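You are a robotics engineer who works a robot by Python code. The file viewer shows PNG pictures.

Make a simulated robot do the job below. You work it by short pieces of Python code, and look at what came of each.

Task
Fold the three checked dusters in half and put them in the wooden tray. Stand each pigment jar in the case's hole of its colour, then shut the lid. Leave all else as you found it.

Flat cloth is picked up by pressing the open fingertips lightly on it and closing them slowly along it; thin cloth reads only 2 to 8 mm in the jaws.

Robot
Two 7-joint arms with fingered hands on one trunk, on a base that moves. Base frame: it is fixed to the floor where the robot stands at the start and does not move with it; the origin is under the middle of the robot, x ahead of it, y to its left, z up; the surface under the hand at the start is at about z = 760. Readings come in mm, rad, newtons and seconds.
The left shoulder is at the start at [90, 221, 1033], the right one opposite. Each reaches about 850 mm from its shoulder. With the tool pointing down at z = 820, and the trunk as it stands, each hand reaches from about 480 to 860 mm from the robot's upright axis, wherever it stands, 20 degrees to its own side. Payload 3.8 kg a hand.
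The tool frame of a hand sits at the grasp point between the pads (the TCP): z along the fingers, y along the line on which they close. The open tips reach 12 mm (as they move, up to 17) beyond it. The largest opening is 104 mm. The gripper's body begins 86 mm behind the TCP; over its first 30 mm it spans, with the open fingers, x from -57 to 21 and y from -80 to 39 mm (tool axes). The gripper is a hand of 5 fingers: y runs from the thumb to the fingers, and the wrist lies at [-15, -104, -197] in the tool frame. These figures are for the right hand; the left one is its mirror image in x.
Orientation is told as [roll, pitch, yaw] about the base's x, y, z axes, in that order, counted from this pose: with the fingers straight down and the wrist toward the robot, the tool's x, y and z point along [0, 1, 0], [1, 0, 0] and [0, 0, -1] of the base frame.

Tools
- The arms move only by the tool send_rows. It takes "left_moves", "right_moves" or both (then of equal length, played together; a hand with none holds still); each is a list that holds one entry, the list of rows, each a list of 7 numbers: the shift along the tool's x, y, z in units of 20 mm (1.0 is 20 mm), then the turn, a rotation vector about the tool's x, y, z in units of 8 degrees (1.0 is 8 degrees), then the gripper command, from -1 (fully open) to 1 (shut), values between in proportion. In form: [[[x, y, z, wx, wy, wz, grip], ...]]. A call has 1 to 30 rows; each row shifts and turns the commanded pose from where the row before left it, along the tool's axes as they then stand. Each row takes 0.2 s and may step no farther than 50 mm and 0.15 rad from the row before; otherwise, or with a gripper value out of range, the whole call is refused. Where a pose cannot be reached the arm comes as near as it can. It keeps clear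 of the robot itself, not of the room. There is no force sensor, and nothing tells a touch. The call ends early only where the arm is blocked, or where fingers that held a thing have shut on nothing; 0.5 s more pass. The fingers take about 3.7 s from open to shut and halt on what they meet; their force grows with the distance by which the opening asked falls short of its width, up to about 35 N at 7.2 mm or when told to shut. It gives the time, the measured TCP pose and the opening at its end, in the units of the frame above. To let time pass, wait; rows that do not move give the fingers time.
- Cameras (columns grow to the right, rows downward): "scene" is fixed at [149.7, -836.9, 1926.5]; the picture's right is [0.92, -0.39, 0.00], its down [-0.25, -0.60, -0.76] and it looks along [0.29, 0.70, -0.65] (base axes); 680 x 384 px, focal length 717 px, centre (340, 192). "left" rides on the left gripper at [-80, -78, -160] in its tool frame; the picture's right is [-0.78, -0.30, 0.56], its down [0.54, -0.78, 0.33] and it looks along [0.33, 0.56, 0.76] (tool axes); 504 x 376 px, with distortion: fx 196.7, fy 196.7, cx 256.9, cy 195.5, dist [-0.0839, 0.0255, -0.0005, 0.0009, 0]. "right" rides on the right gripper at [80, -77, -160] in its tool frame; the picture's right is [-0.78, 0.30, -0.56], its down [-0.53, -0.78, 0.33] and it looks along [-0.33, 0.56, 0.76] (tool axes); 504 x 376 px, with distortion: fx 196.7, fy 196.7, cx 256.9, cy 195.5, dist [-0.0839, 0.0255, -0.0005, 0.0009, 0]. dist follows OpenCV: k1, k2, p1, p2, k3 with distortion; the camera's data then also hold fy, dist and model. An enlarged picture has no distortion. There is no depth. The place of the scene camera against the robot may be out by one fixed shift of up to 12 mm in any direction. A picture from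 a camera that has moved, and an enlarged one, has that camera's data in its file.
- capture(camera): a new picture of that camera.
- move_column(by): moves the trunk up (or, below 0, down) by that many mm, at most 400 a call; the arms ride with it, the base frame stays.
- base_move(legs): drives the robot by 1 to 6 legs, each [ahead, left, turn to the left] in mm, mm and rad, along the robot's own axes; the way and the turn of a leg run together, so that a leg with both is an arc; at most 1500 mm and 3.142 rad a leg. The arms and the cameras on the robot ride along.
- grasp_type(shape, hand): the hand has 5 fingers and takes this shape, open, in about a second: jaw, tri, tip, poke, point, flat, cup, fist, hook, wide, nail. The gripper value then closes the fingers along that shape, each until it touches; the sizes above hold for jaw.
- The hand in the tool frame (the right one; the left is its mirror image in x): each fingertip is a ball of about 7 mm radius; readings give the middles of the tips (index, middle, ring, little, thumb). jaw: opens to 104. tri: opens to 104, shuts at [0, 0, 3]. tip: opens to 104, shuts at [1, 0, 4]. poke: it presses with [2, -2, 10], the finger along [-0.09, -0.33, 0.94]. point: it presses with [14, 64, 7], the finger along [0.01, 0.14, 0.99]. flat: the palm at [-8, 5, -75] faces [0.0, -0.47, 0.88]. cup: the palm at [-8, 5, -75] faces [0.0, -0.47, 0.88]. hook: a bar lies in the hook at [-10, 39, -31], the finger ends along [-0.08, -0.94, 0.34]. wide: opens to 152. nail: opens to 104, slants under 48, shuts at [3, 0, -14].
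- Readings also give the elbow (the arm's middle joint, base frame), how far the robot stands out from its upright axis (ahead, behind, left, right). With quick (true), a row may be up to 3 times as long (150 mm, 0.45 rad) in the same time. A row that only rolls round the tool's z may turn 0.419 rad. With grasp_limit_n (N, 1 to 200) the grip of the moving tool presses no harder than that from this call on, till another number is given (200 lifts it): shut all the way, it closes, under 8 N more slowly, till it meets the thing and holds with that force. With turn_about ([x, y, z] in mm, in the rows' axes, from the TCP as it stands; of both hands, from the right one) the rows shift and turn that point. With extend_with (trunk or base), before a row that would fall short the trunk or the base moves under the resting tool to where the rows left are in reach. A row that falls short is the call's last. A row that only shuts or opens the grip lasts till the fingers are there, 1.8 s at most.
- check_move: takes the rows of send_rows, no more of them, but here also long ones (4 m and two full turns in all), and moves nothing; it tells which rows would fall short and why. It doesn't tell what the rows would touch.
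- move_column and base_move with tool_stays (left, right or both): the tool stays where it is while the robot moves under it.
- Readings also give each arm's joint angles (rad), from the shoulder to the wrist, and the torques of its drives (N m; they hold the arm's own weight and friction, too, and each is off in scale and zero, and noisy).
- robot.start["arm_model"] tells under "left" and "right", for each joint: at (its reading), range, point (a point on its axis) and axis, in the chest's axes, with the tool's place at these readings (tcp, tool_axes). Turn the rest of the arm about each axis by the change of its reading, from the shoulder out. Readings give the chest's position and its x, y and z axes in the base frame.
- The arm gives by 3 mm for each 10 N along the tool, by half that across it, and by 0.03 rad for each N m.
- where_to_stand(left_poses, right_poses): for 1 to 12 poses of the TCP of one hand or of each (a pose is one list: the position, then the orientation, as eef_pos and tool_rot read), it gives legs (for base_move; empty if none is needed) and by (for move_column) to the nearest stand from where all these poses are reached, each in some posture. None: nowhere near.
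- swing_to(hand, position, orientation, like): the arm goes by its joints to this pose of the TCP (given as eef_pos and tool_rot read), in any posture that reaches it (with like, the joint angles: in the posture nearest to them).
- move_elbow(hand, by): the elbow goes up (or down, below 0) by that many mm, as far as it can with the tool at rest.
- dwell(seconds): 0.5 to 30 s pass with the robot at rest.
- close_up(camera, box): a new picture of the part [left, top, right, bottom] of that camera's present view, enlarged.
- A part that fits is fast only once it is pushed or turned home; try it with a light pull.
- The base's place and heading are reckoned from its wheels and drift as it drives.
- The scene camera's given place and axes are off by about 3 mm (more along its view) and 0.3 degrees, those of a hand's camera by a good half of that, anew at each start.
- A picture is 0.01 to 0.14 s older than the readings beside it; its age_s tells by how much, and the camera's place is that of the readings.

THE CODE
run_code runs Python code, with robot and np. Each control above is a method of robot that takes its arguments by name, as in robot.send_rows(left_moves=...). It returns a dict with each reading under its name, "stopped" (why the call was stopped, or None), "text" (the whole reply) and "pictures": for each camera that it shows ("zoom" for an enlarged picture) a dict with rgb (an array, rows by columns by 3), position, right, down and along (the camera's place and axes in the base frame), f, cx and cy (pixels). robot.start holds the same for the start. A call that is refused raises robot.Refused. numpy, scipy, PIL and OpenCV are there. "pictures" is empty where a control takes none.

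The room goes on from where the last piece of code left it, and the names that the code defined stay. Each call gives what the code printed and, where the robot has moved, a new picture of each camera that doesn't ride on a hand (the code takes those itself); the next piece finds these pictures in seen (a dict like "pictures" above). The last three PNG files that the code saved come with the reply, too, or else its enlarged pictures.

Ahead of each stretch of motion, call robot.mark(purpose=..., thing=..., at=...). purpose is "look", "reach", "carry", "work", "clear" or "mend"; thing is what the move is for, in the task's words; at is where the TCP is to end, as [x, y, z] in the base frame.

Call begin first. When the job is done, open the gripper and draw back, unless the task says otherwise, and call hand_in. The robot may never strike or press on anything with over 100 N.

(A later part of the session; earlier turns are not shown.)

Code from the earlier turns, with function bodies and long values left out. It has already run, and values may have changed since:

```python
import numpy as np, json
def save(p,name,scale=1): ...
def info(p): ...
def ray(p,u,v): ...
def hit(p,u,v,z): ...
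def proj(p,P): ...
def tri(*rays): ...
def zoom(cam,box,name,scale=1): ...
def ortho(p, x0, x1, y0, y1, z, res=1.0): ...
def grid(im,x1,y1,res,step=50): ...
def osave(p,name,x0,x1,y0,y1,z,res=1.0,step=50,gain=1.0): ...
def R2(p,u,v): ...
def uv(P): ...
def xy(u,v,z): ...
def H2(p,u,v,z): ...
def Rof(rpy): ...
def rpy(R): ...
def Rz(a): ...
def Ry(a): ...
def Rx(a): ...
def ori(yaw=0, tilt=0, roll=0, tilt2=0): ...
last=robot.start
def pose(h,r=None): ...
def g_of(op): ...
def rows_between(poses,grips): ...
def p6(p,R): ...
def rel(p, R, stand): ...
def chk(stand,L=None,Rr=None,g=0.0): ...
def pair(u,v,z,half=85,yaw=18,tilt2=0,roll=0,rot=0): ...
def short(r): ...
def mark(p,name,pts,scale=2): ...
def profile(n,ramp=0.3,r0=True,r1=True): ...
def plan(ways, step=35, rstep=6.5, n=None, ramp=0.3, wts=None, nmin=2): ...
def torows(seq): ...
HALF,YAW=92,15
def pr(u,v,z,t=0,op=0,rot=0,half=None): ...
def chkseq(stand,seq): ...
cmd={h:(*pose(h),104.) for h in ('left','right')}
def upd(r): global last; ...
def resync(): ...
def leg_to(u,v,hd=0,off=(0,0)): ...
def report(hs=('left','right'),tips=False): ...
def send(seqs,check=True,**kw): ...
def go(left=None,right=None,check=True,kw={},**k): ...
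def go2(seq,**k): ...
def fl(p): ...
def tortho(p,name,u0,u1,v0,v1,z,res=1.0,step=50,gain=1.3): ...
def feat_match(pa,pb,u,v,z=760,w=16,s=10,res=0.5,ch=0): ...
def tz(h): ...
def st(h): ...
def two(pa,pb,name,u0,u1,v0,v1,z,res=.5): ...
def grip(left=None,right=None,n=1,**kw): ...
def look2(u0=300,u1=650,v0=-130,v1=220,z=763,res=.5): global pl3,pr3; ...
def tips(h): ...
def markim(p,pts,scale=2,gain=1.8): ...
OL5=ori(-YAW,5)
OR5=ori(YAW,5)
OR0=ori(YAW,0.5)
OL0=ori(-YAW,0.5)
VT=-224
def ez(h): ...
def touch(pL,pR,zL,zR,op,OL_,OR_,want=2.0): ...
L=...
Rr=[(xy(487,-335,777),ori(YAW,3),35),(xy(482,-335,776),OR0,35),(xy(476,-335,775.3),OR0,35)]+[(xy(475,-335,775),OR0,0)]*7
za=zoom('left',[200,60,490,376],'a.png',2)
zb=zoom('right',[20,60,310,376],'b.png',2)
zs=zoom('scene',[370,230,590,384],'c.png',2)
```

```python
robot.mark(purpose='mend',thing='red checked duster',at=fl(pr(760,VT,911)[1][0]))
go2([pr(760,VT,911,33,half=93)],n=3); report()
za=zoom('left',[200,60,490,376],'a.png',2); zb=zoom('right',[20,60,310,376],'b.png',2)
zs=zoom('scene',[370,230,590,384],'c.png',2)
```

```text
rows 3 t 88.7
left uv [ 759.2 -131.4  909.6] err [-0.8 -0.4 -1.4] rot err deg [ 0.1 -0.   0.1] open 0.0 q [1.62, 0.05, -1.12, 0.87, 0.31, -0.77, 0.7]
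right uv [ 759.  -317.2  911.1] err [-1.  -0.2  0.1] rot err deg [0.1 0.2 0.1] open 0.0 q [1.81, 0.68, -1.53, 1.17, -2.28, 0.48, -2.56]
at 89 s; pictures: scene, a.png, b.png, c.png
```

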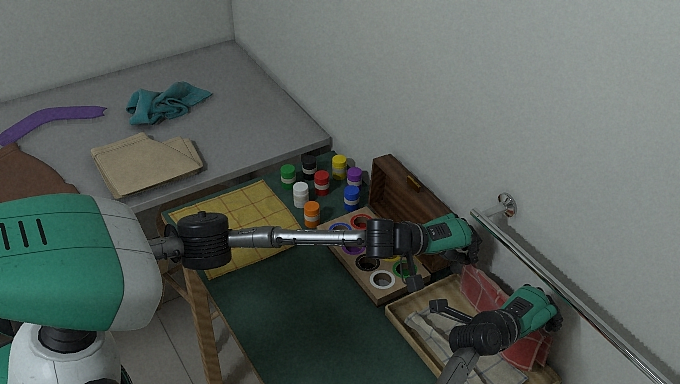

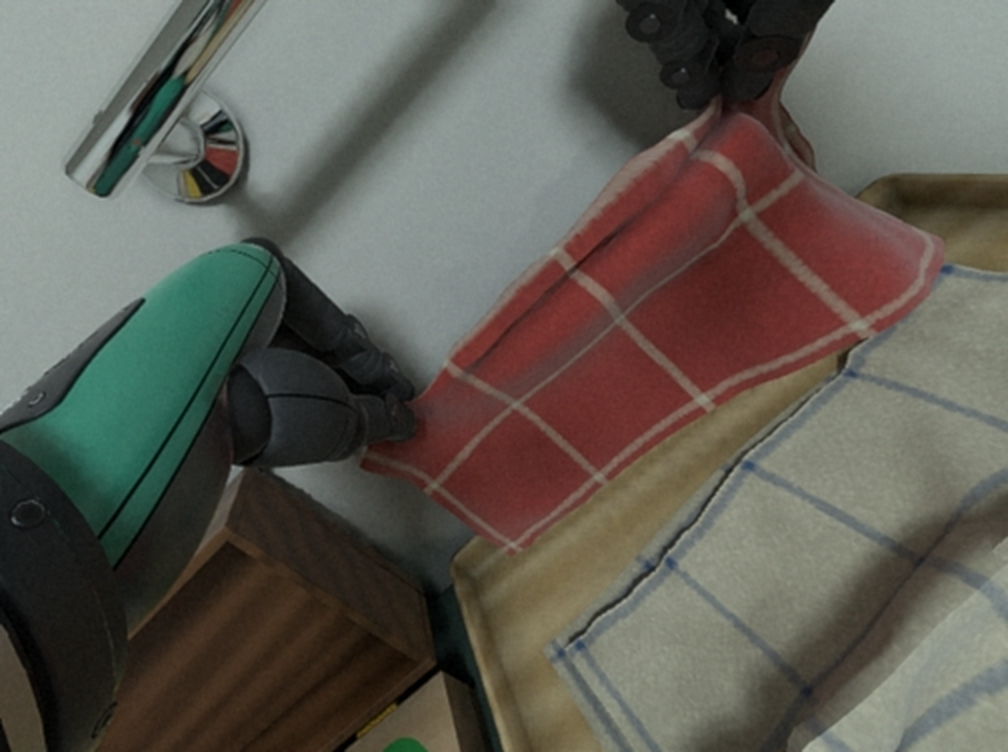

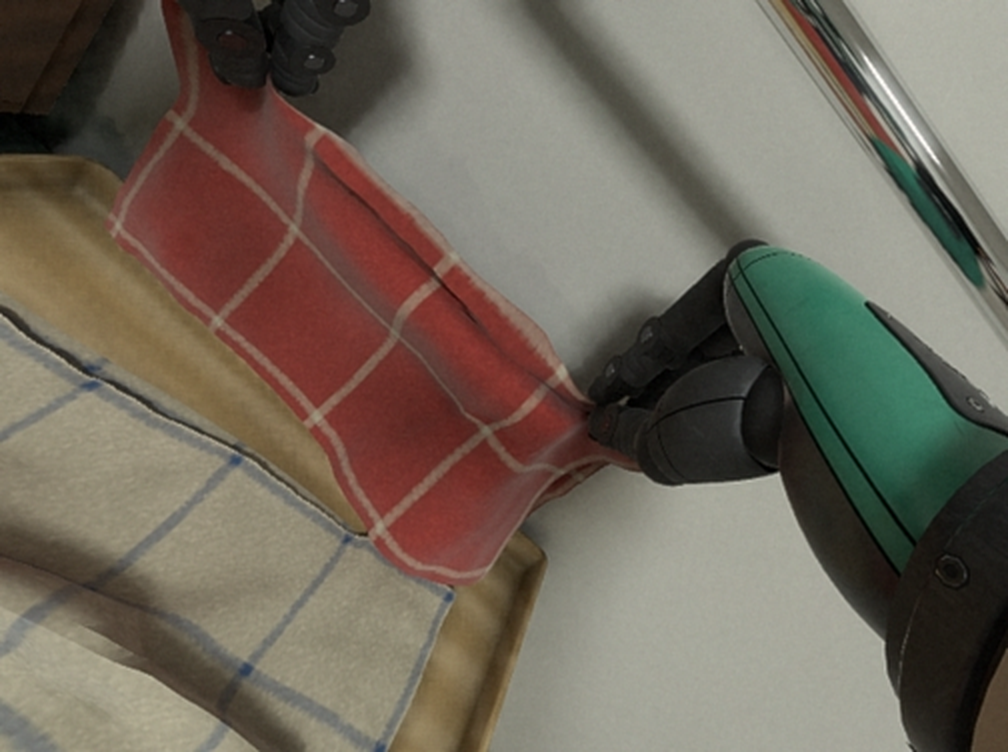

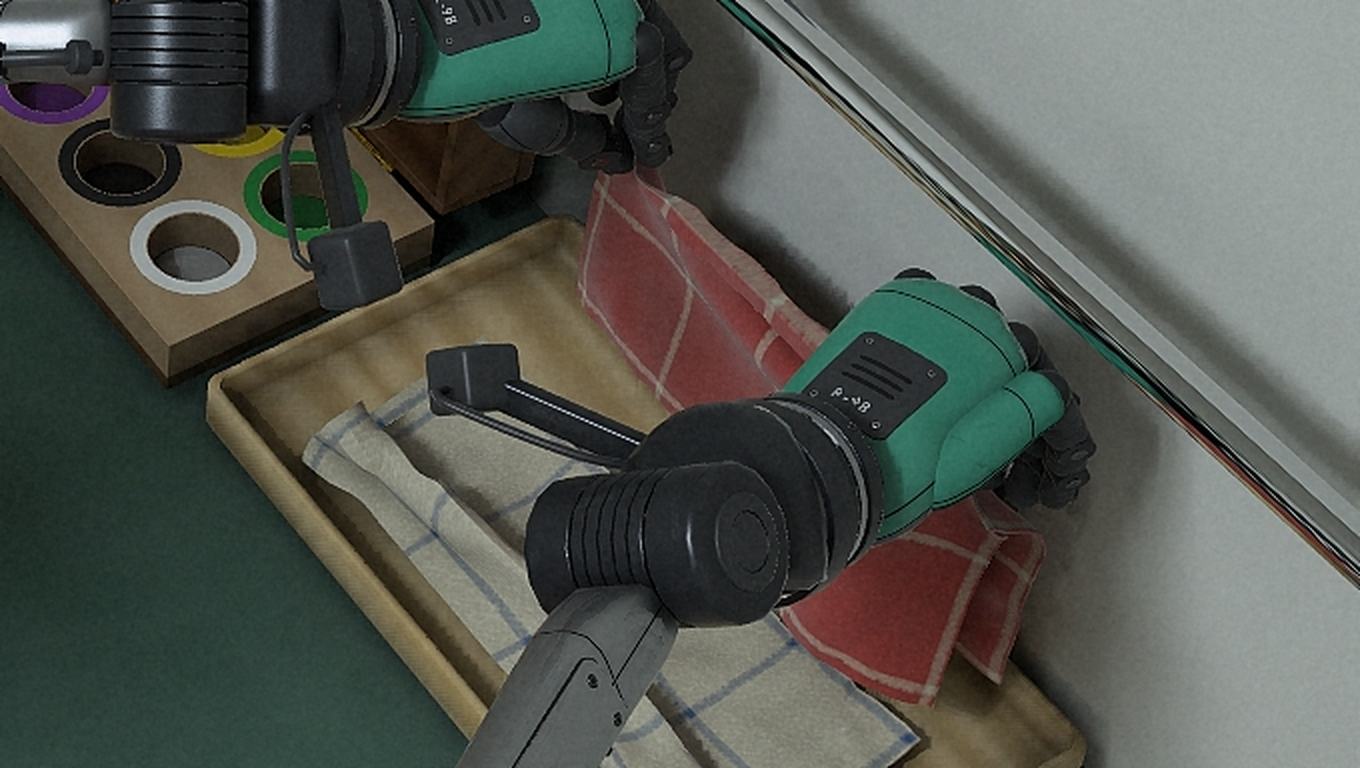

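```python
robot.mark(purpose='carry',thing='red checked duster',at=fl(pr(662,VT,803)[1][0]))
go2([pr(756,VT,895,32),pr(736,VT,882,31),pr(716,VT,865,30),pr(700,VT,848,30)],step=12); report()
za=zoom('left',[200,60,490,376],'a.png',2); zb=zoom('right',[20,60,310,376],'b.png',2)
zs=zoom('scene',[370,230,590,384],'c.png',2)
```

```text
rows 10 t 91.7
left uv [ 699.5 -131.6  847. ] err [-0.5  0.4 -1. ] rot err deg [ 0.   0.1 -0.1] open 0.0 q [1.44, 0.19, -1.13, 1.23, 0.18, -0.92, 0.83]
right uv [ 699.9 -316.3  848.7] err [-0.1 -0.3  0.7] rot err deg [-0.2 -0.3  0.1] open 0.0 q [1.7, 0.85, -1.53, 1.47, -2.55, 0.55, -2.28]
at 92 s; pictures: scene, a.png, b.png, c.png
```

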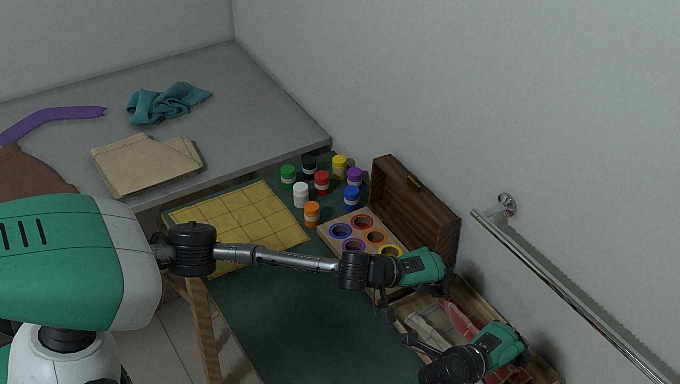

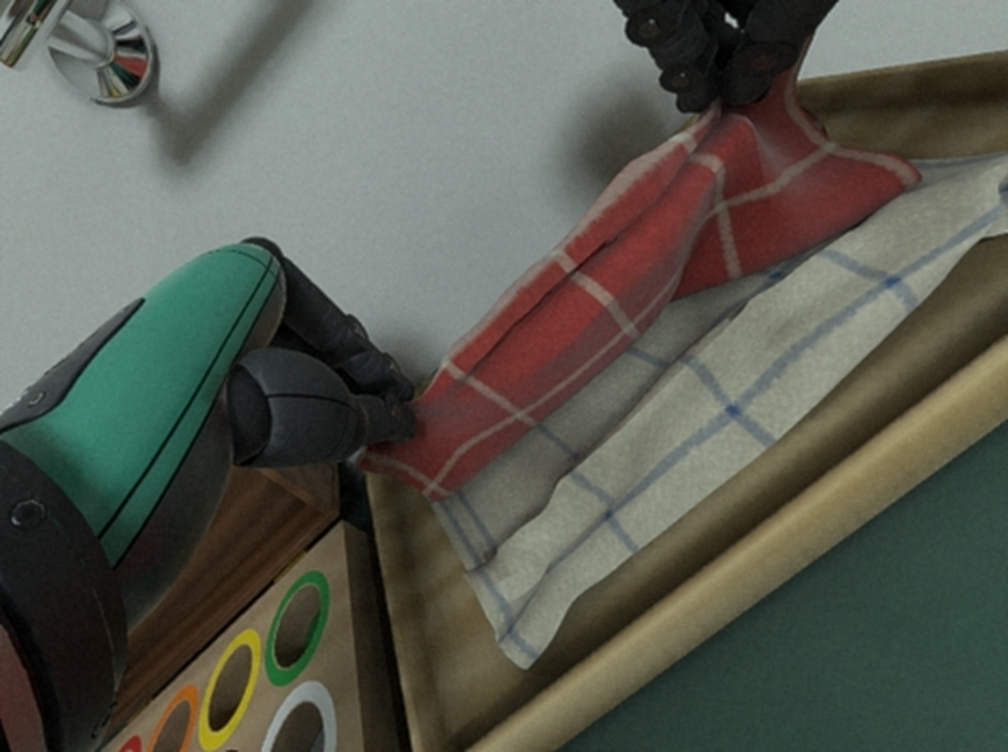

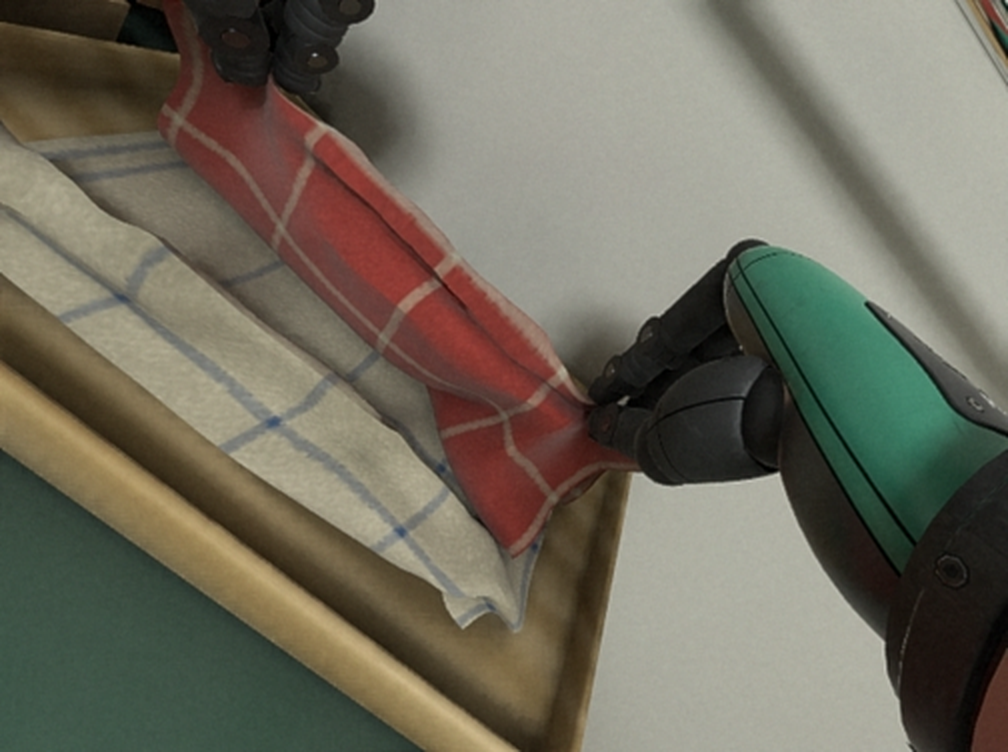

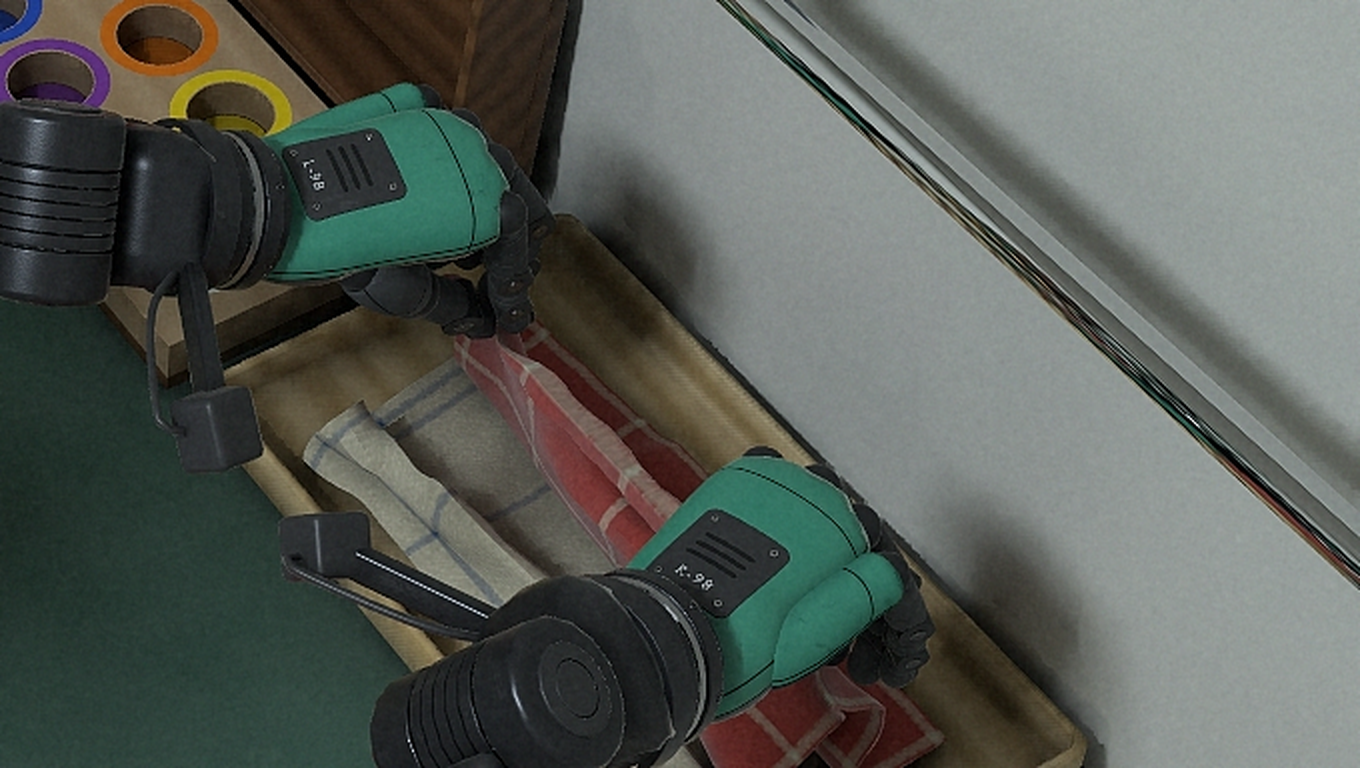

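```python
go2([pr(678,VT,830,29),pr(660,VT,815,27),pr(650,VT,810,26)],step=12); report()
za=zoom('left',[200,60,490,376],'a.png',2); zb=zoom('right',[20,60,310,376],'b.png',2)
zs=zoom('scene',[370,230,590,384],'c.png',2)
```

```text
rows 7 t 93.6
left uv [ 649.1 -131.4  808.8] err [-0.9  0.6 -1.2] rot err deg [-0.   0.3 -0.2] open 0.0 q [1.36, 0.28, -1.17, 1.43, 0.18, -1.04, 0.9]
right uv [ 649.8 -316.5  810.3] err [-0.2 -0.5  0.3] rot err deg [-0.2 -0.   0.3] open 0.0 q [1.62, 0.96, -1.52, 1.66, -2.61, 0.61, -2.21]
at 94 s; pictures: scene, a.png, b.png, c.png
```

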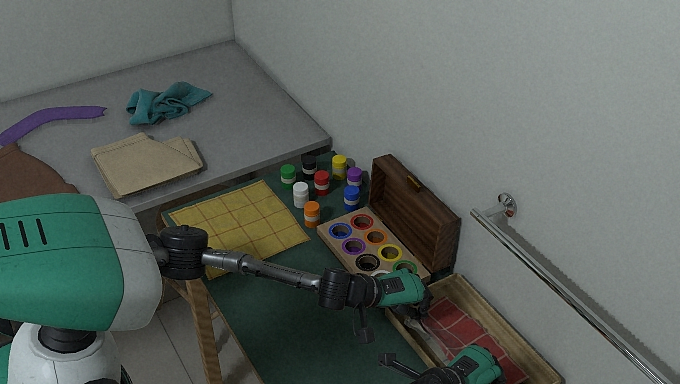

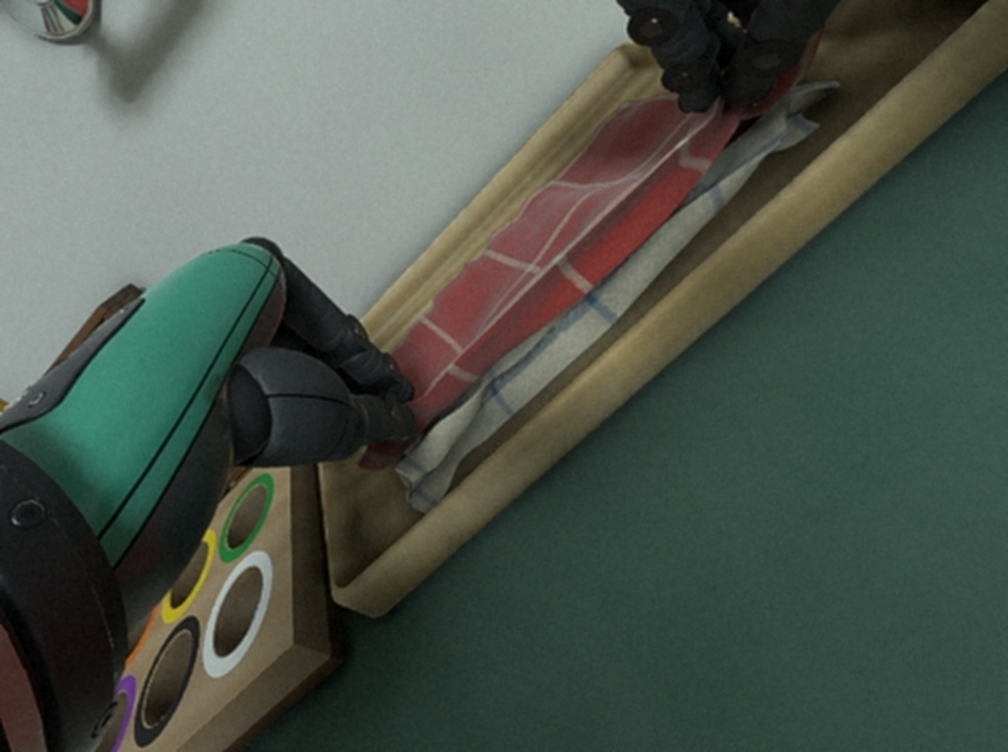

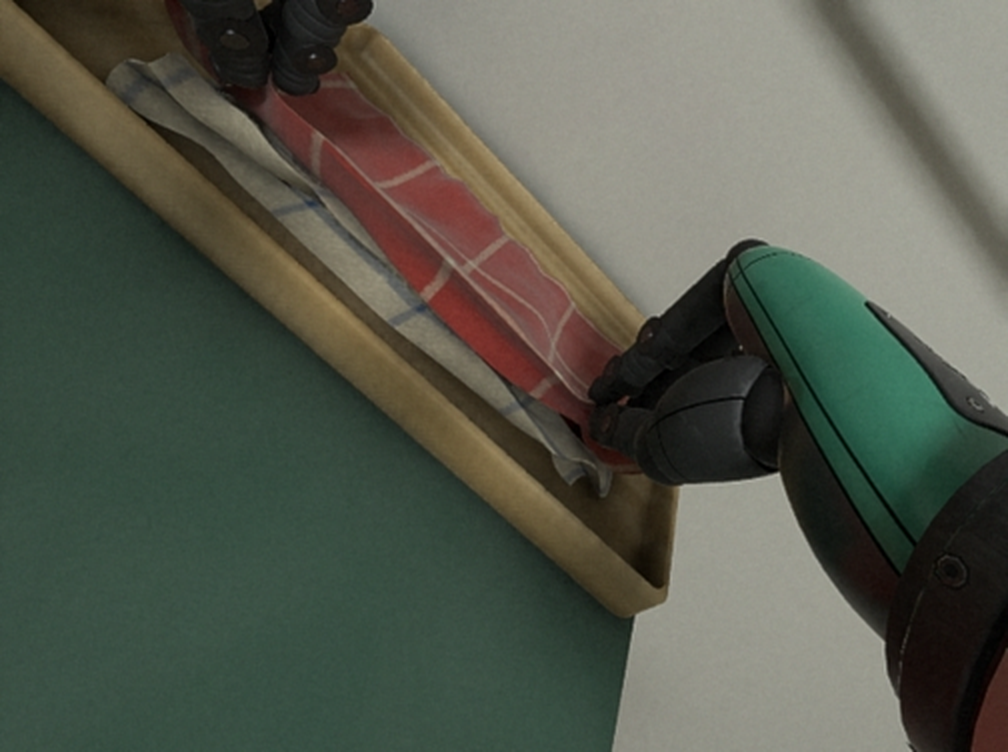

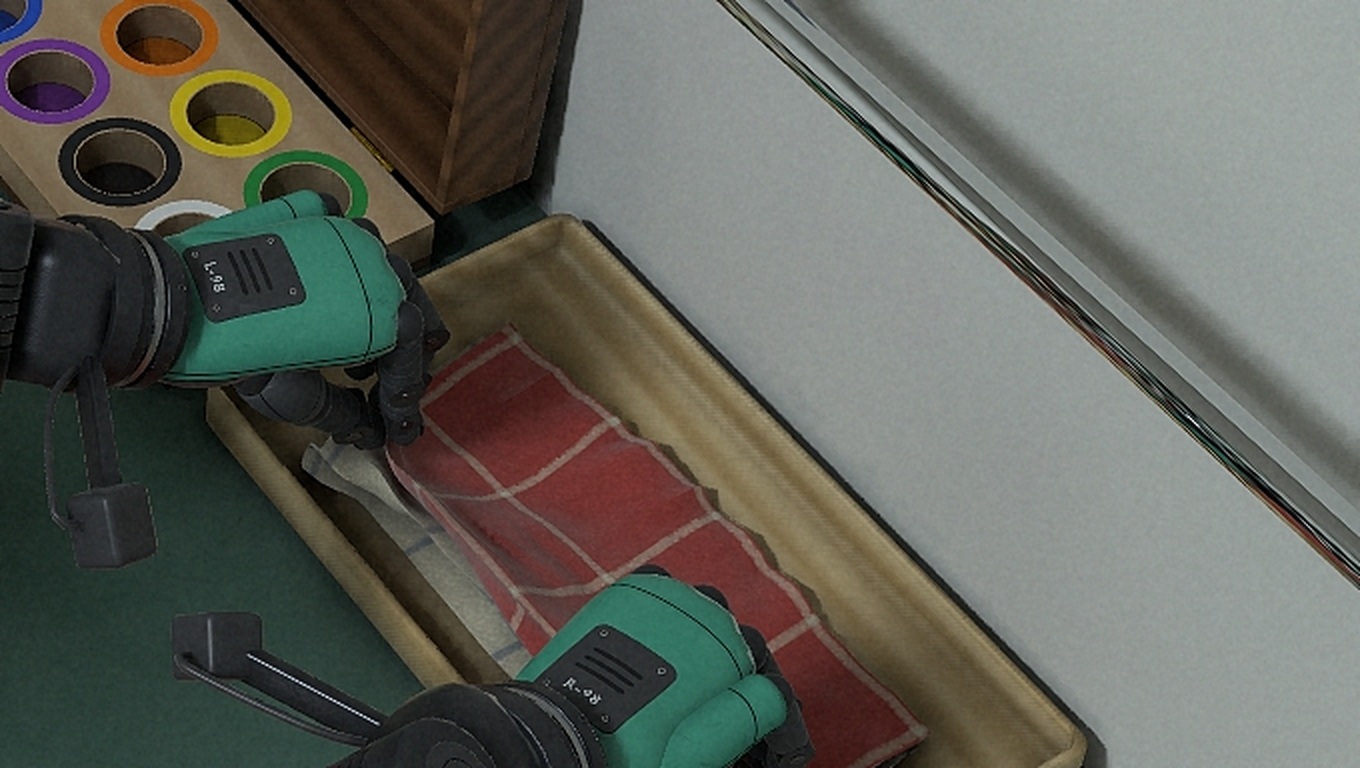

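```python
report()
go2([pr(645,VT,804,25)],n=2)
robot.mark(purpose='clear',thing='red checked duster',at=fl(pr(590,VT+10,880)[1][0]))
seq=[pr(644,VT,804,25,6),pr(644,VT,805,24,12),pr(643,VT,807,22,18),pr(641,VT,811,20,24),pr(638,VT,818,18,29),pr(633,VT,828,15,34),pr(625,VT,841,12,38),pr(612,VT+2,855,9,38),pr(592,VT+6,868,7,38),pr(568,VT+12,877,6,38),pr(548,VT+18,880,5,38),pr(540,VT+20,880,5,38)]
send({'left':[cmd['left']]+[s[0] for s in seq],'right':[cmd['right']]+[s[1] for s in seq]}); report()
za=zoom('left',[220,60,420,260],'a.png',2); zb=zoom('right',[90,60,290,260],'b.png',2)
zs=zoom('scene',[370,230,590,384],'c.png',2)
```

```text
left uv [ 649.1 -131.4  808.8] err [-0.9  0.6 -1.2] rot err deg [-0.   0.3 -0.2] open 0.0 q [1.36, 0.28, -1.17, 1.43, 0.18, -1.04, 0.9]
right uv [ 649.8 -316.5  810.3] err [-0.2 -0.5  0.3] rot err deg [-0.2 -0.   0.3] open 0.0 q [1.62, 0.96, -1.52, 1.66, -2.61, 0.61, -2.21]
rows 2 t 94.2
left uv [ 539.3 -110.9  878.9] err [-0.7  1.1 -1.1] rot err deg [-0.1  0.2 -0.1] open 39.2 q [1.45, 0.36, -1.01, 1.74, 0.65, -1.54, 0.8]
right uv [ 539.7 -297.2  881.4] err [-0.3 -1.2  1.4] rot err deg [-0.2  0.1  0. ] open 38.5 q [1.89, 1.07, -1.51, 1.92, -1.98, 1.06, -2.46]
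at 97 s; pictures: scene, a.png, b.png, c.png
```

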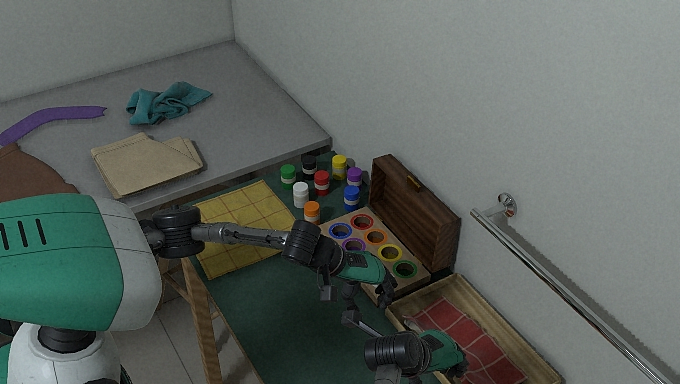

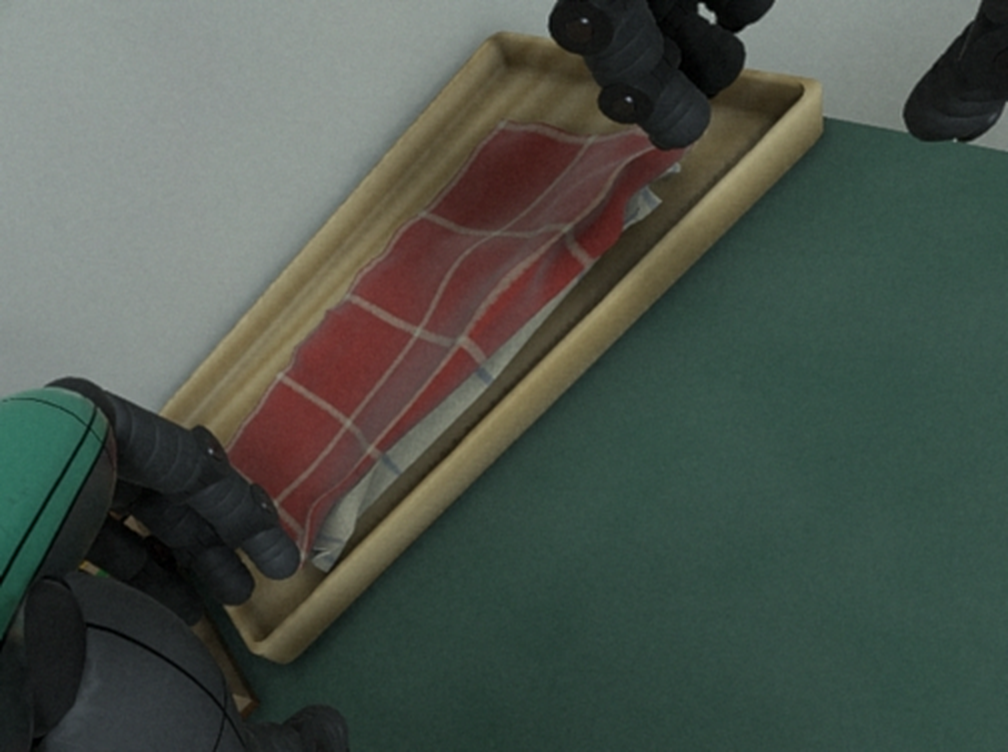

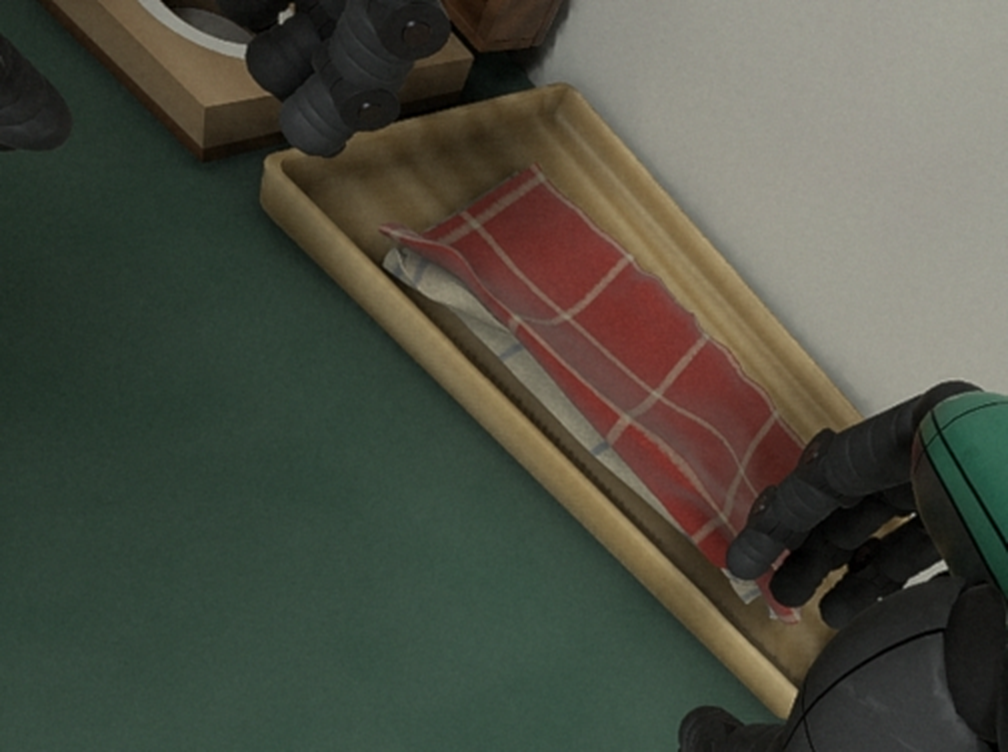

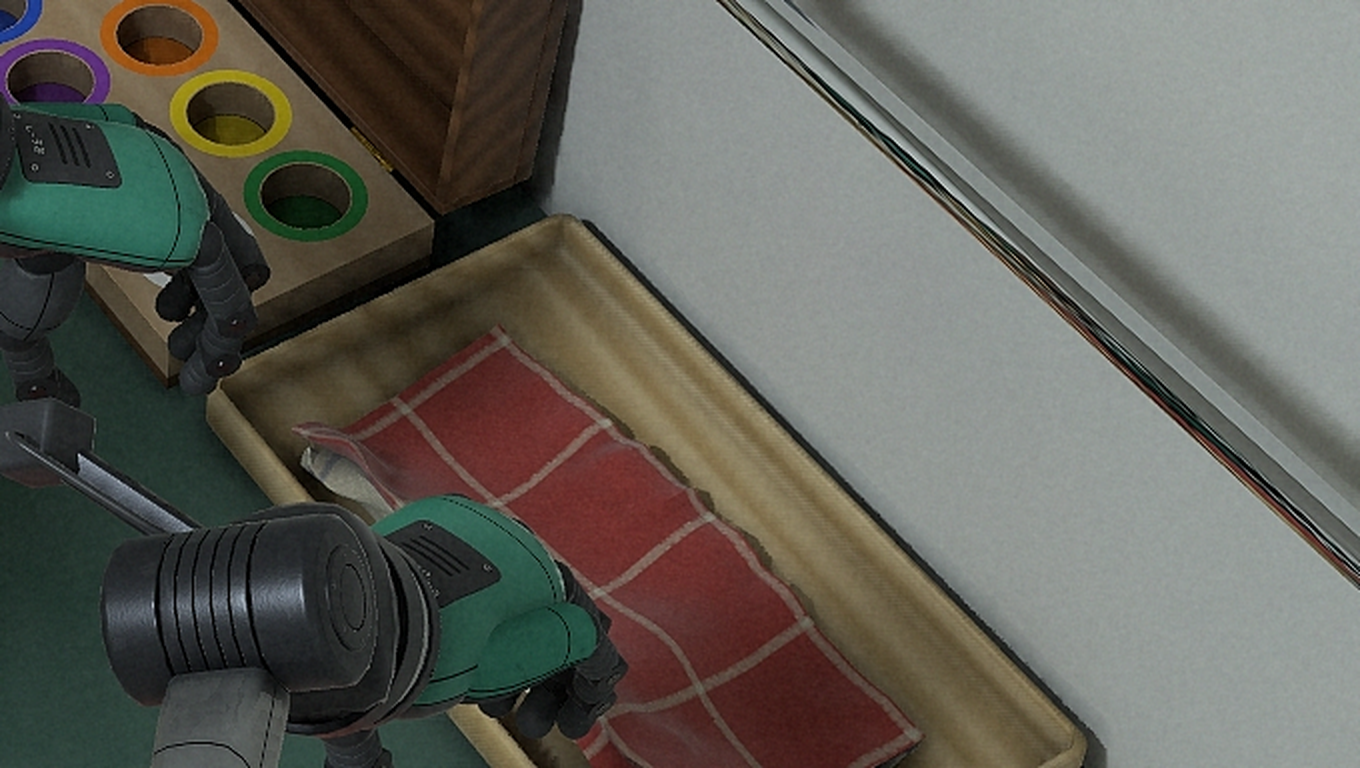

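```python
for stn in [(-70,60,0),(-70,100,0),(-70,140,0)]:
    seq=[pr(500,stn[1]-60,870,5),pr(470,250,840,5),pr(460,336,805,5),pr(460,336,772,5),pr(494,336,772,5),pr(480,336,774),pr(480,330,840),pr(490,300,925,5)]
    print(stn,chkseq(stn,seq))
for n,a,b in [('mid crease',(463,340),(627,418)),('midq',(420,333),(657,392)),('midhem',(352,298),(704,337)),('lq crease',(368,450),(514,322)),('rq crease',(570,228),(722,520))]:
    P,e=tri(R2(za,*a),R2(zb,*b)); print(n,uv(P),np.array(e))
```

```text
(-70, 60, 0) every row is in reach

(-70, 100, 0) every row is in reach

(-70, 140, 0) every row is in reach

mid crease [ 647.2 -225.6  790.4] [1.3 1.3]
midq [ 700.8 -223.8  761.1] [0.3 0.3]
midhem [ 757.8 -217.7  764.4] [0.3 0.3]
lq crease [ 641.8 -162.6  789.2] [3.1 3.1]
rq crease [ 652.5 -291.4  783.6] [1.8 1.8]
at 97 s; pictures: scene
```

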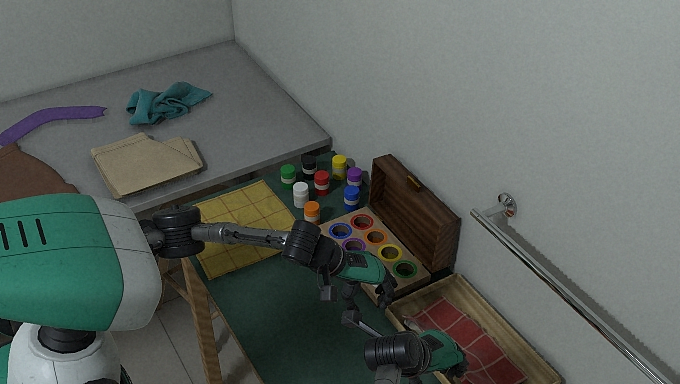

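```python
robot.mark(purpose='reach',thing='yellow checked duster',at=fl(pr(460,336,774)[1][0]))
r=robot.base_move(legs=[leg_to(-70,110)]); upd(r); resync(); print(last['robot x, y, heading'],uv([*last['robot x, y, heading'][:2],0]))
go2([pr(490,200,865,5,36),pr(464,322,830,5,33),pr(461,336,803,5,33)],step=30); report()
look2(300,650,170,520,763)
```

```text
[-79.4, 95.4, 0.131] [-65.5 105.4   0. ]
rows 16 t 102.3
left uv [460.6 425.4 804.2] err [-0.4 -2.6  1.2] rot err deg [0.  0.2 0. ] open 34.8 q [0.83, 1.57, -0.67, 2.13, 1.19, -0.79, 0.44]
right uv [460.6 241.1 803.6] err [-0.4 -2.9  0.6] rot err deg [ 0.1  0.2 -0.1] open 34.4 q [1.82, 0.13, -1.65, 1.7, -2.34, 1.35, -1.74]
at 102 s; pictures: scene, o.png
```

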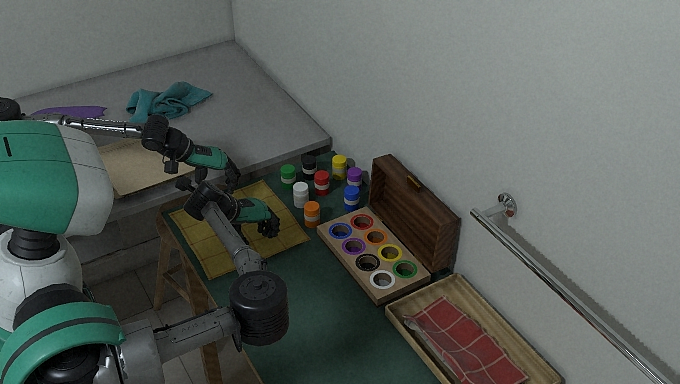

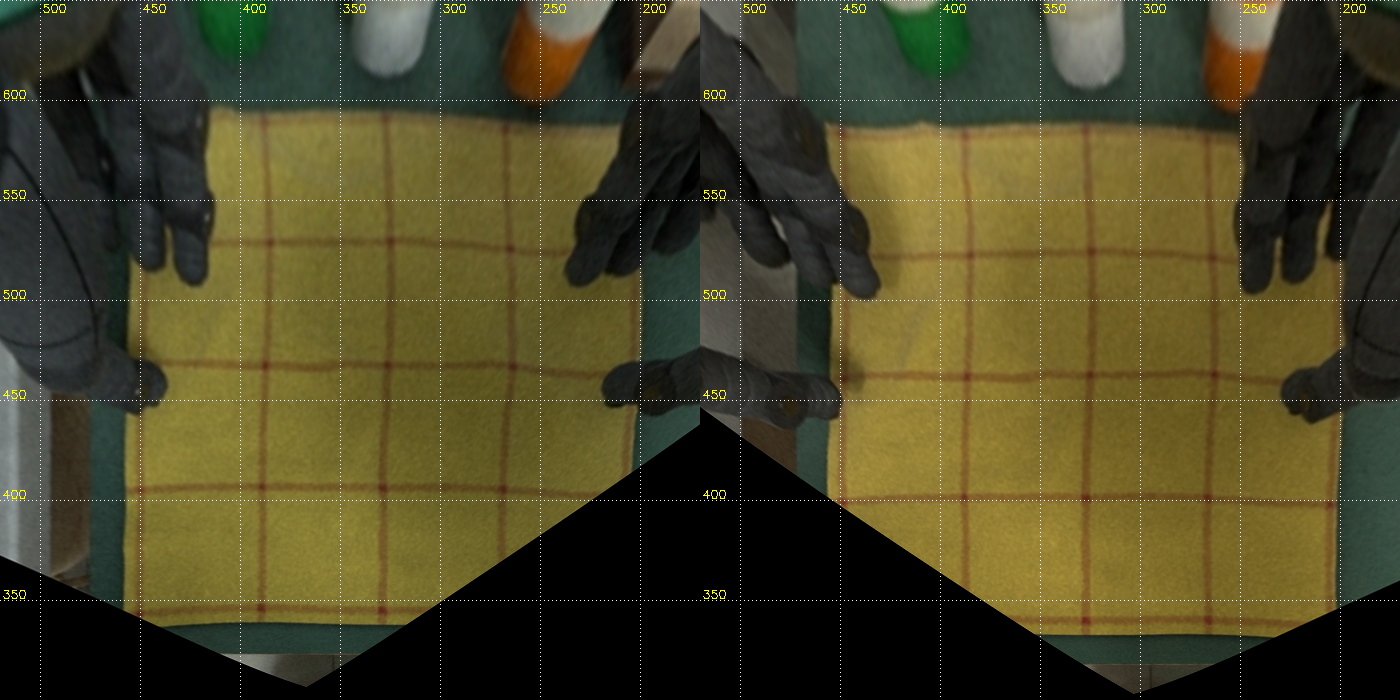

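```python
report()
robot.mark(purpose='reach',thing='yellow checked duster',at=fl(xy(459,238,774)))
zz=touch((466,422.5),(459,238.5),773.5,774.0,34,OL5,OR5); print(zz)
robot.mark(purpose='work',thing='yellow checked duster',at=fl(xy(491,238,774)))
fs=profile(6)[1:]
send({'left':[cmd['left']]+[(xy(466+32*f,422.5,zz['left']-.2),OL5,36) for f in fs],'right':[cmd['right']]+[(xy(459+32*f,238.5,zz['right']-.2),OR5,36) for f in fs]}); st('left');st('right')
print(last['left_fingertips'],last['right_fingertips'])
look2(300,650,170,520,763)
za=zoom('left',[220,60,490,300],'a.png',2); zb=zoom('right',[20,60,290,300],'b.png',2)
```

```text
left uv [460.6 425.4 804.2] err [-0.4 -2.6  1.2] rot err deg [0.  0.2 0. ] open 34.8 q [0.83, 1.57, -0.67, 2.13, 1.19, -0.79, 0.44]
right uv [460.6 241.1 803.6] err [-0.4 -2.9  0.6] rot err deg [ 0.1  0.2 -0.1] open 34.4 q [1.82, 0.13, -1.65, 1.7, -2.34, 1.35, -1.74]
rows 4 t 103.9
left cmd z 780.5 err [-0.3 -2.6  0.8] tipz [4.6, 2.6, 0.0, -12.5, 3.3] open 34.8 tq [5.58, 8.45, 7.83, 1.82, -0.2, 0.73, -0.09]
right cmd z 781.0 err [-0.5 -2.8  0.4] tipz [5.0, 3.5, 0.0, -11.6, 2.6] open 34.4 tq [13.71, -0.54, 8.71, -0.95, -0.81, -0.1, -0.1]
left cmd z 773.5 err [-0.2 -2.6  2.8] tipz [4.6, 2.6, 0.9, -12.5, 2.3] open 35.9 tq [4.64, 7.44, 6.73, 1.65, -0.15, 0.39, -0.12]
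right cmd z 774.0 err [-1.  -3.2  2.1] tipz [5.0, 3.5, 0.0, -11.6, 2.6] open 35.1 tq [12.15, 0.64, 7.22, -1.2, -0.53, -0.04, -0.14]
{'left': 773.5, 'right': 774.0}
left cmd z 773.3 err [-0.5 -2.7  2.2] tipz [4.2, 4.3, 0.3, -12.2, 2.0] open 34.4 tq [5.96, 8.03, 7.48, 2.49, -0.24, 0.78, -0.06]
right cmd z 773.8 err [-0.7 -3.3  1.4] tipz [4.0, 4.1, 0.2, -11.6, 1.9] open 34.8 tq [13.27, 0.9, 7.54, -0.97, -0.93, -0.22, -0.07]
[[-6.2, 24.4, 4.2], [11.6, 24.4, 4.3], [28.1, 25.2, 0.3], [43.1, 27.8, -12.2], [1.7, -19.6, 2.0]] [[5.5, 24.8, 4.0], [-11.6, 24.8, 4.1], [-27.5, 25.9, 0.2], [-42.6, 27.1, -11.6], [-0.8, -20.7, 1.9]]
at 106 s; pictures: scene, o.png, a.png, b.png
```

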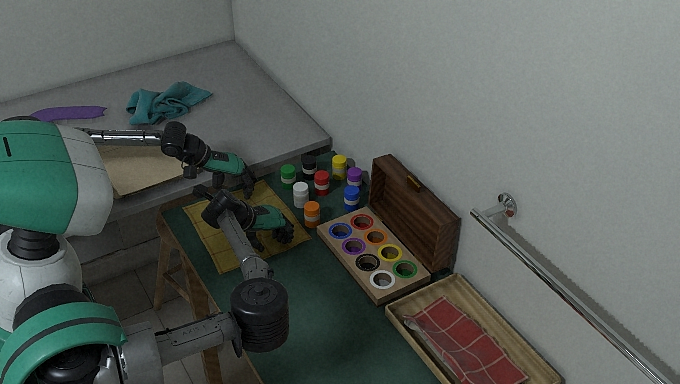

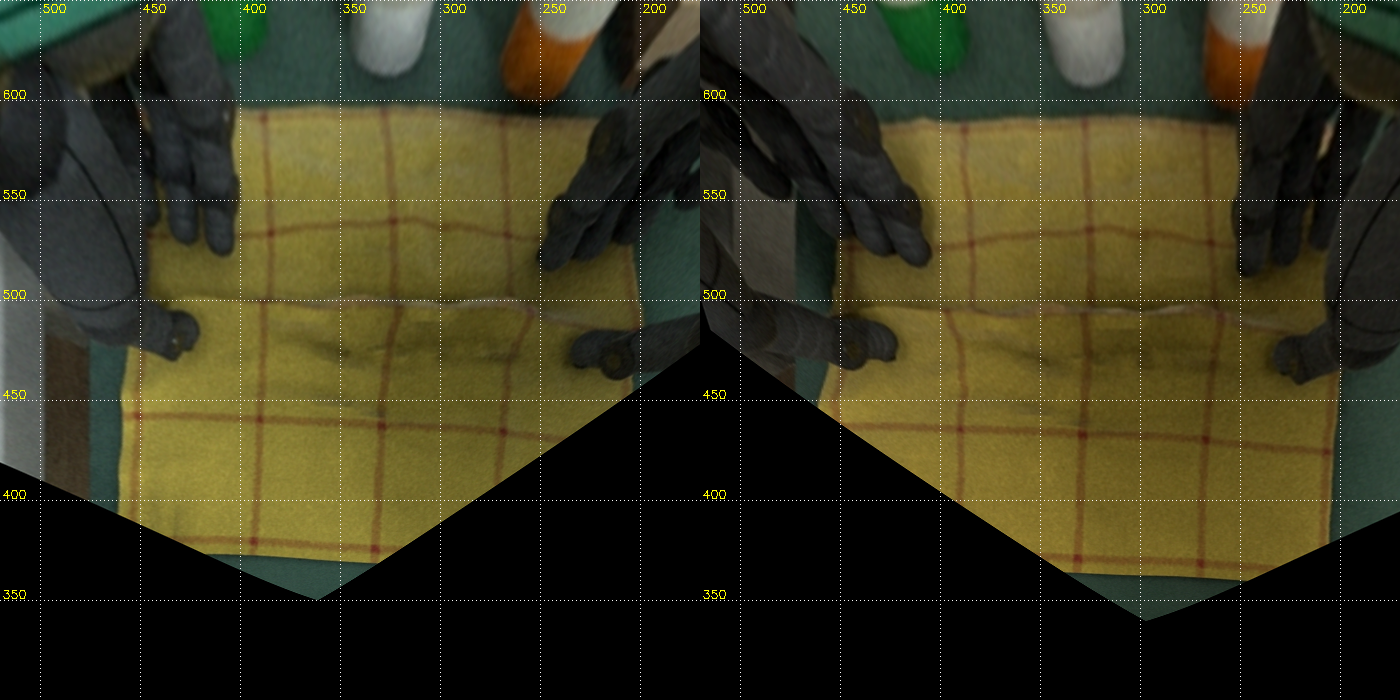

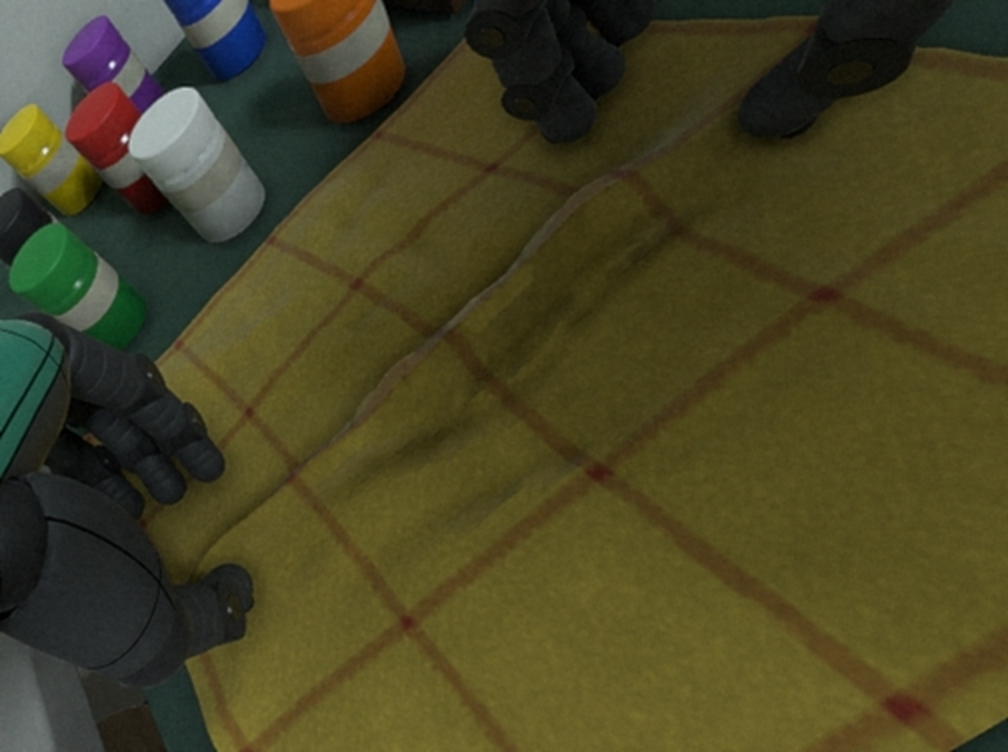

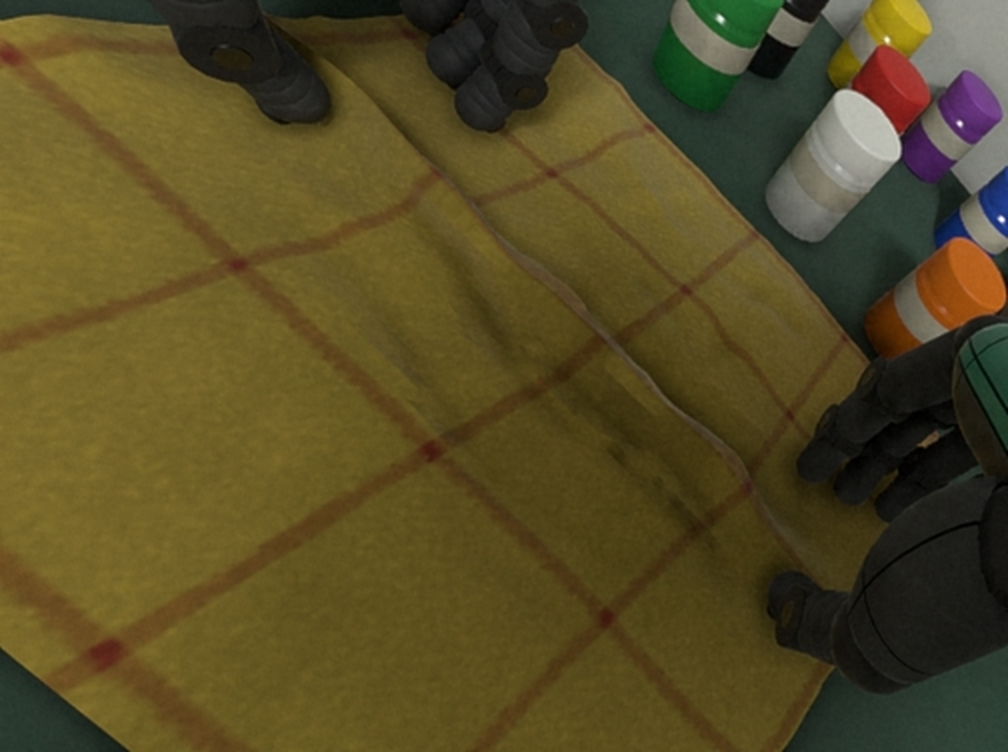

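```python
L=[(xy(496,422.5,777),ori(-YAW,3),36),(xy(491,422.5,776),OL0,36),(xy(485,422.5,775.3),OL0,36)]+[(xy(484,422.5,774.9),OL0,0)]*7
Rr=[(xy(489,238.5,777),ori(YAW,3),36),(xy(484,238.5,776),OR0,36),(xy(478,238.5,775.3),OR0,36)]+[(xy(477,238.5,774.9),OR0,0)]*7
send({'left':[cmd['left']]+L,'right':[cmd['right']]+Rr}); st('left');st('right')
print(last['left_fingertips'],last['right_fingertips'])
look2(300,650,170,520,763)
za=zoom('left',[220,60,490,300],'a.png',2); zb=zoom('right',[20,60,290,300],'b.png',2)
```

```text
left cmd z 774.9 err [-0.2 -2.5  1.4] tipz [5.1, 4.5, 0.0, -12.0, 4.7] open 0.0 tq [6.72, 7.36, 8.13, 2.39, -0.2, 0.46, -0.1]
right cmd z 774.9 err [-0.8 -2.4  1.7] tipz [5.0, 5.2, -1.0, -12.0, 4.1] open 0.0 tq [12.5, -0.24, 6.82, -1.64, -0.51, 0.06, -0.11]
[[-7.4, 6.3, 5.1], [10.9, 4.0, 4.5], [27.4, -0.1, 0.0], [42.4, 1.6, -12.0], [-0.9, -9.6, 4.7]] [[6.2, 3.7, 5.0], [-11.8, 5.0, 5.2], [-27.9, 1.0, -1.0], [-42.9, 2.4, -12.0], [-0.1, -10.0, 4.1]]
at 109 s; pictures: scene, o.png, a.png, b.png
```

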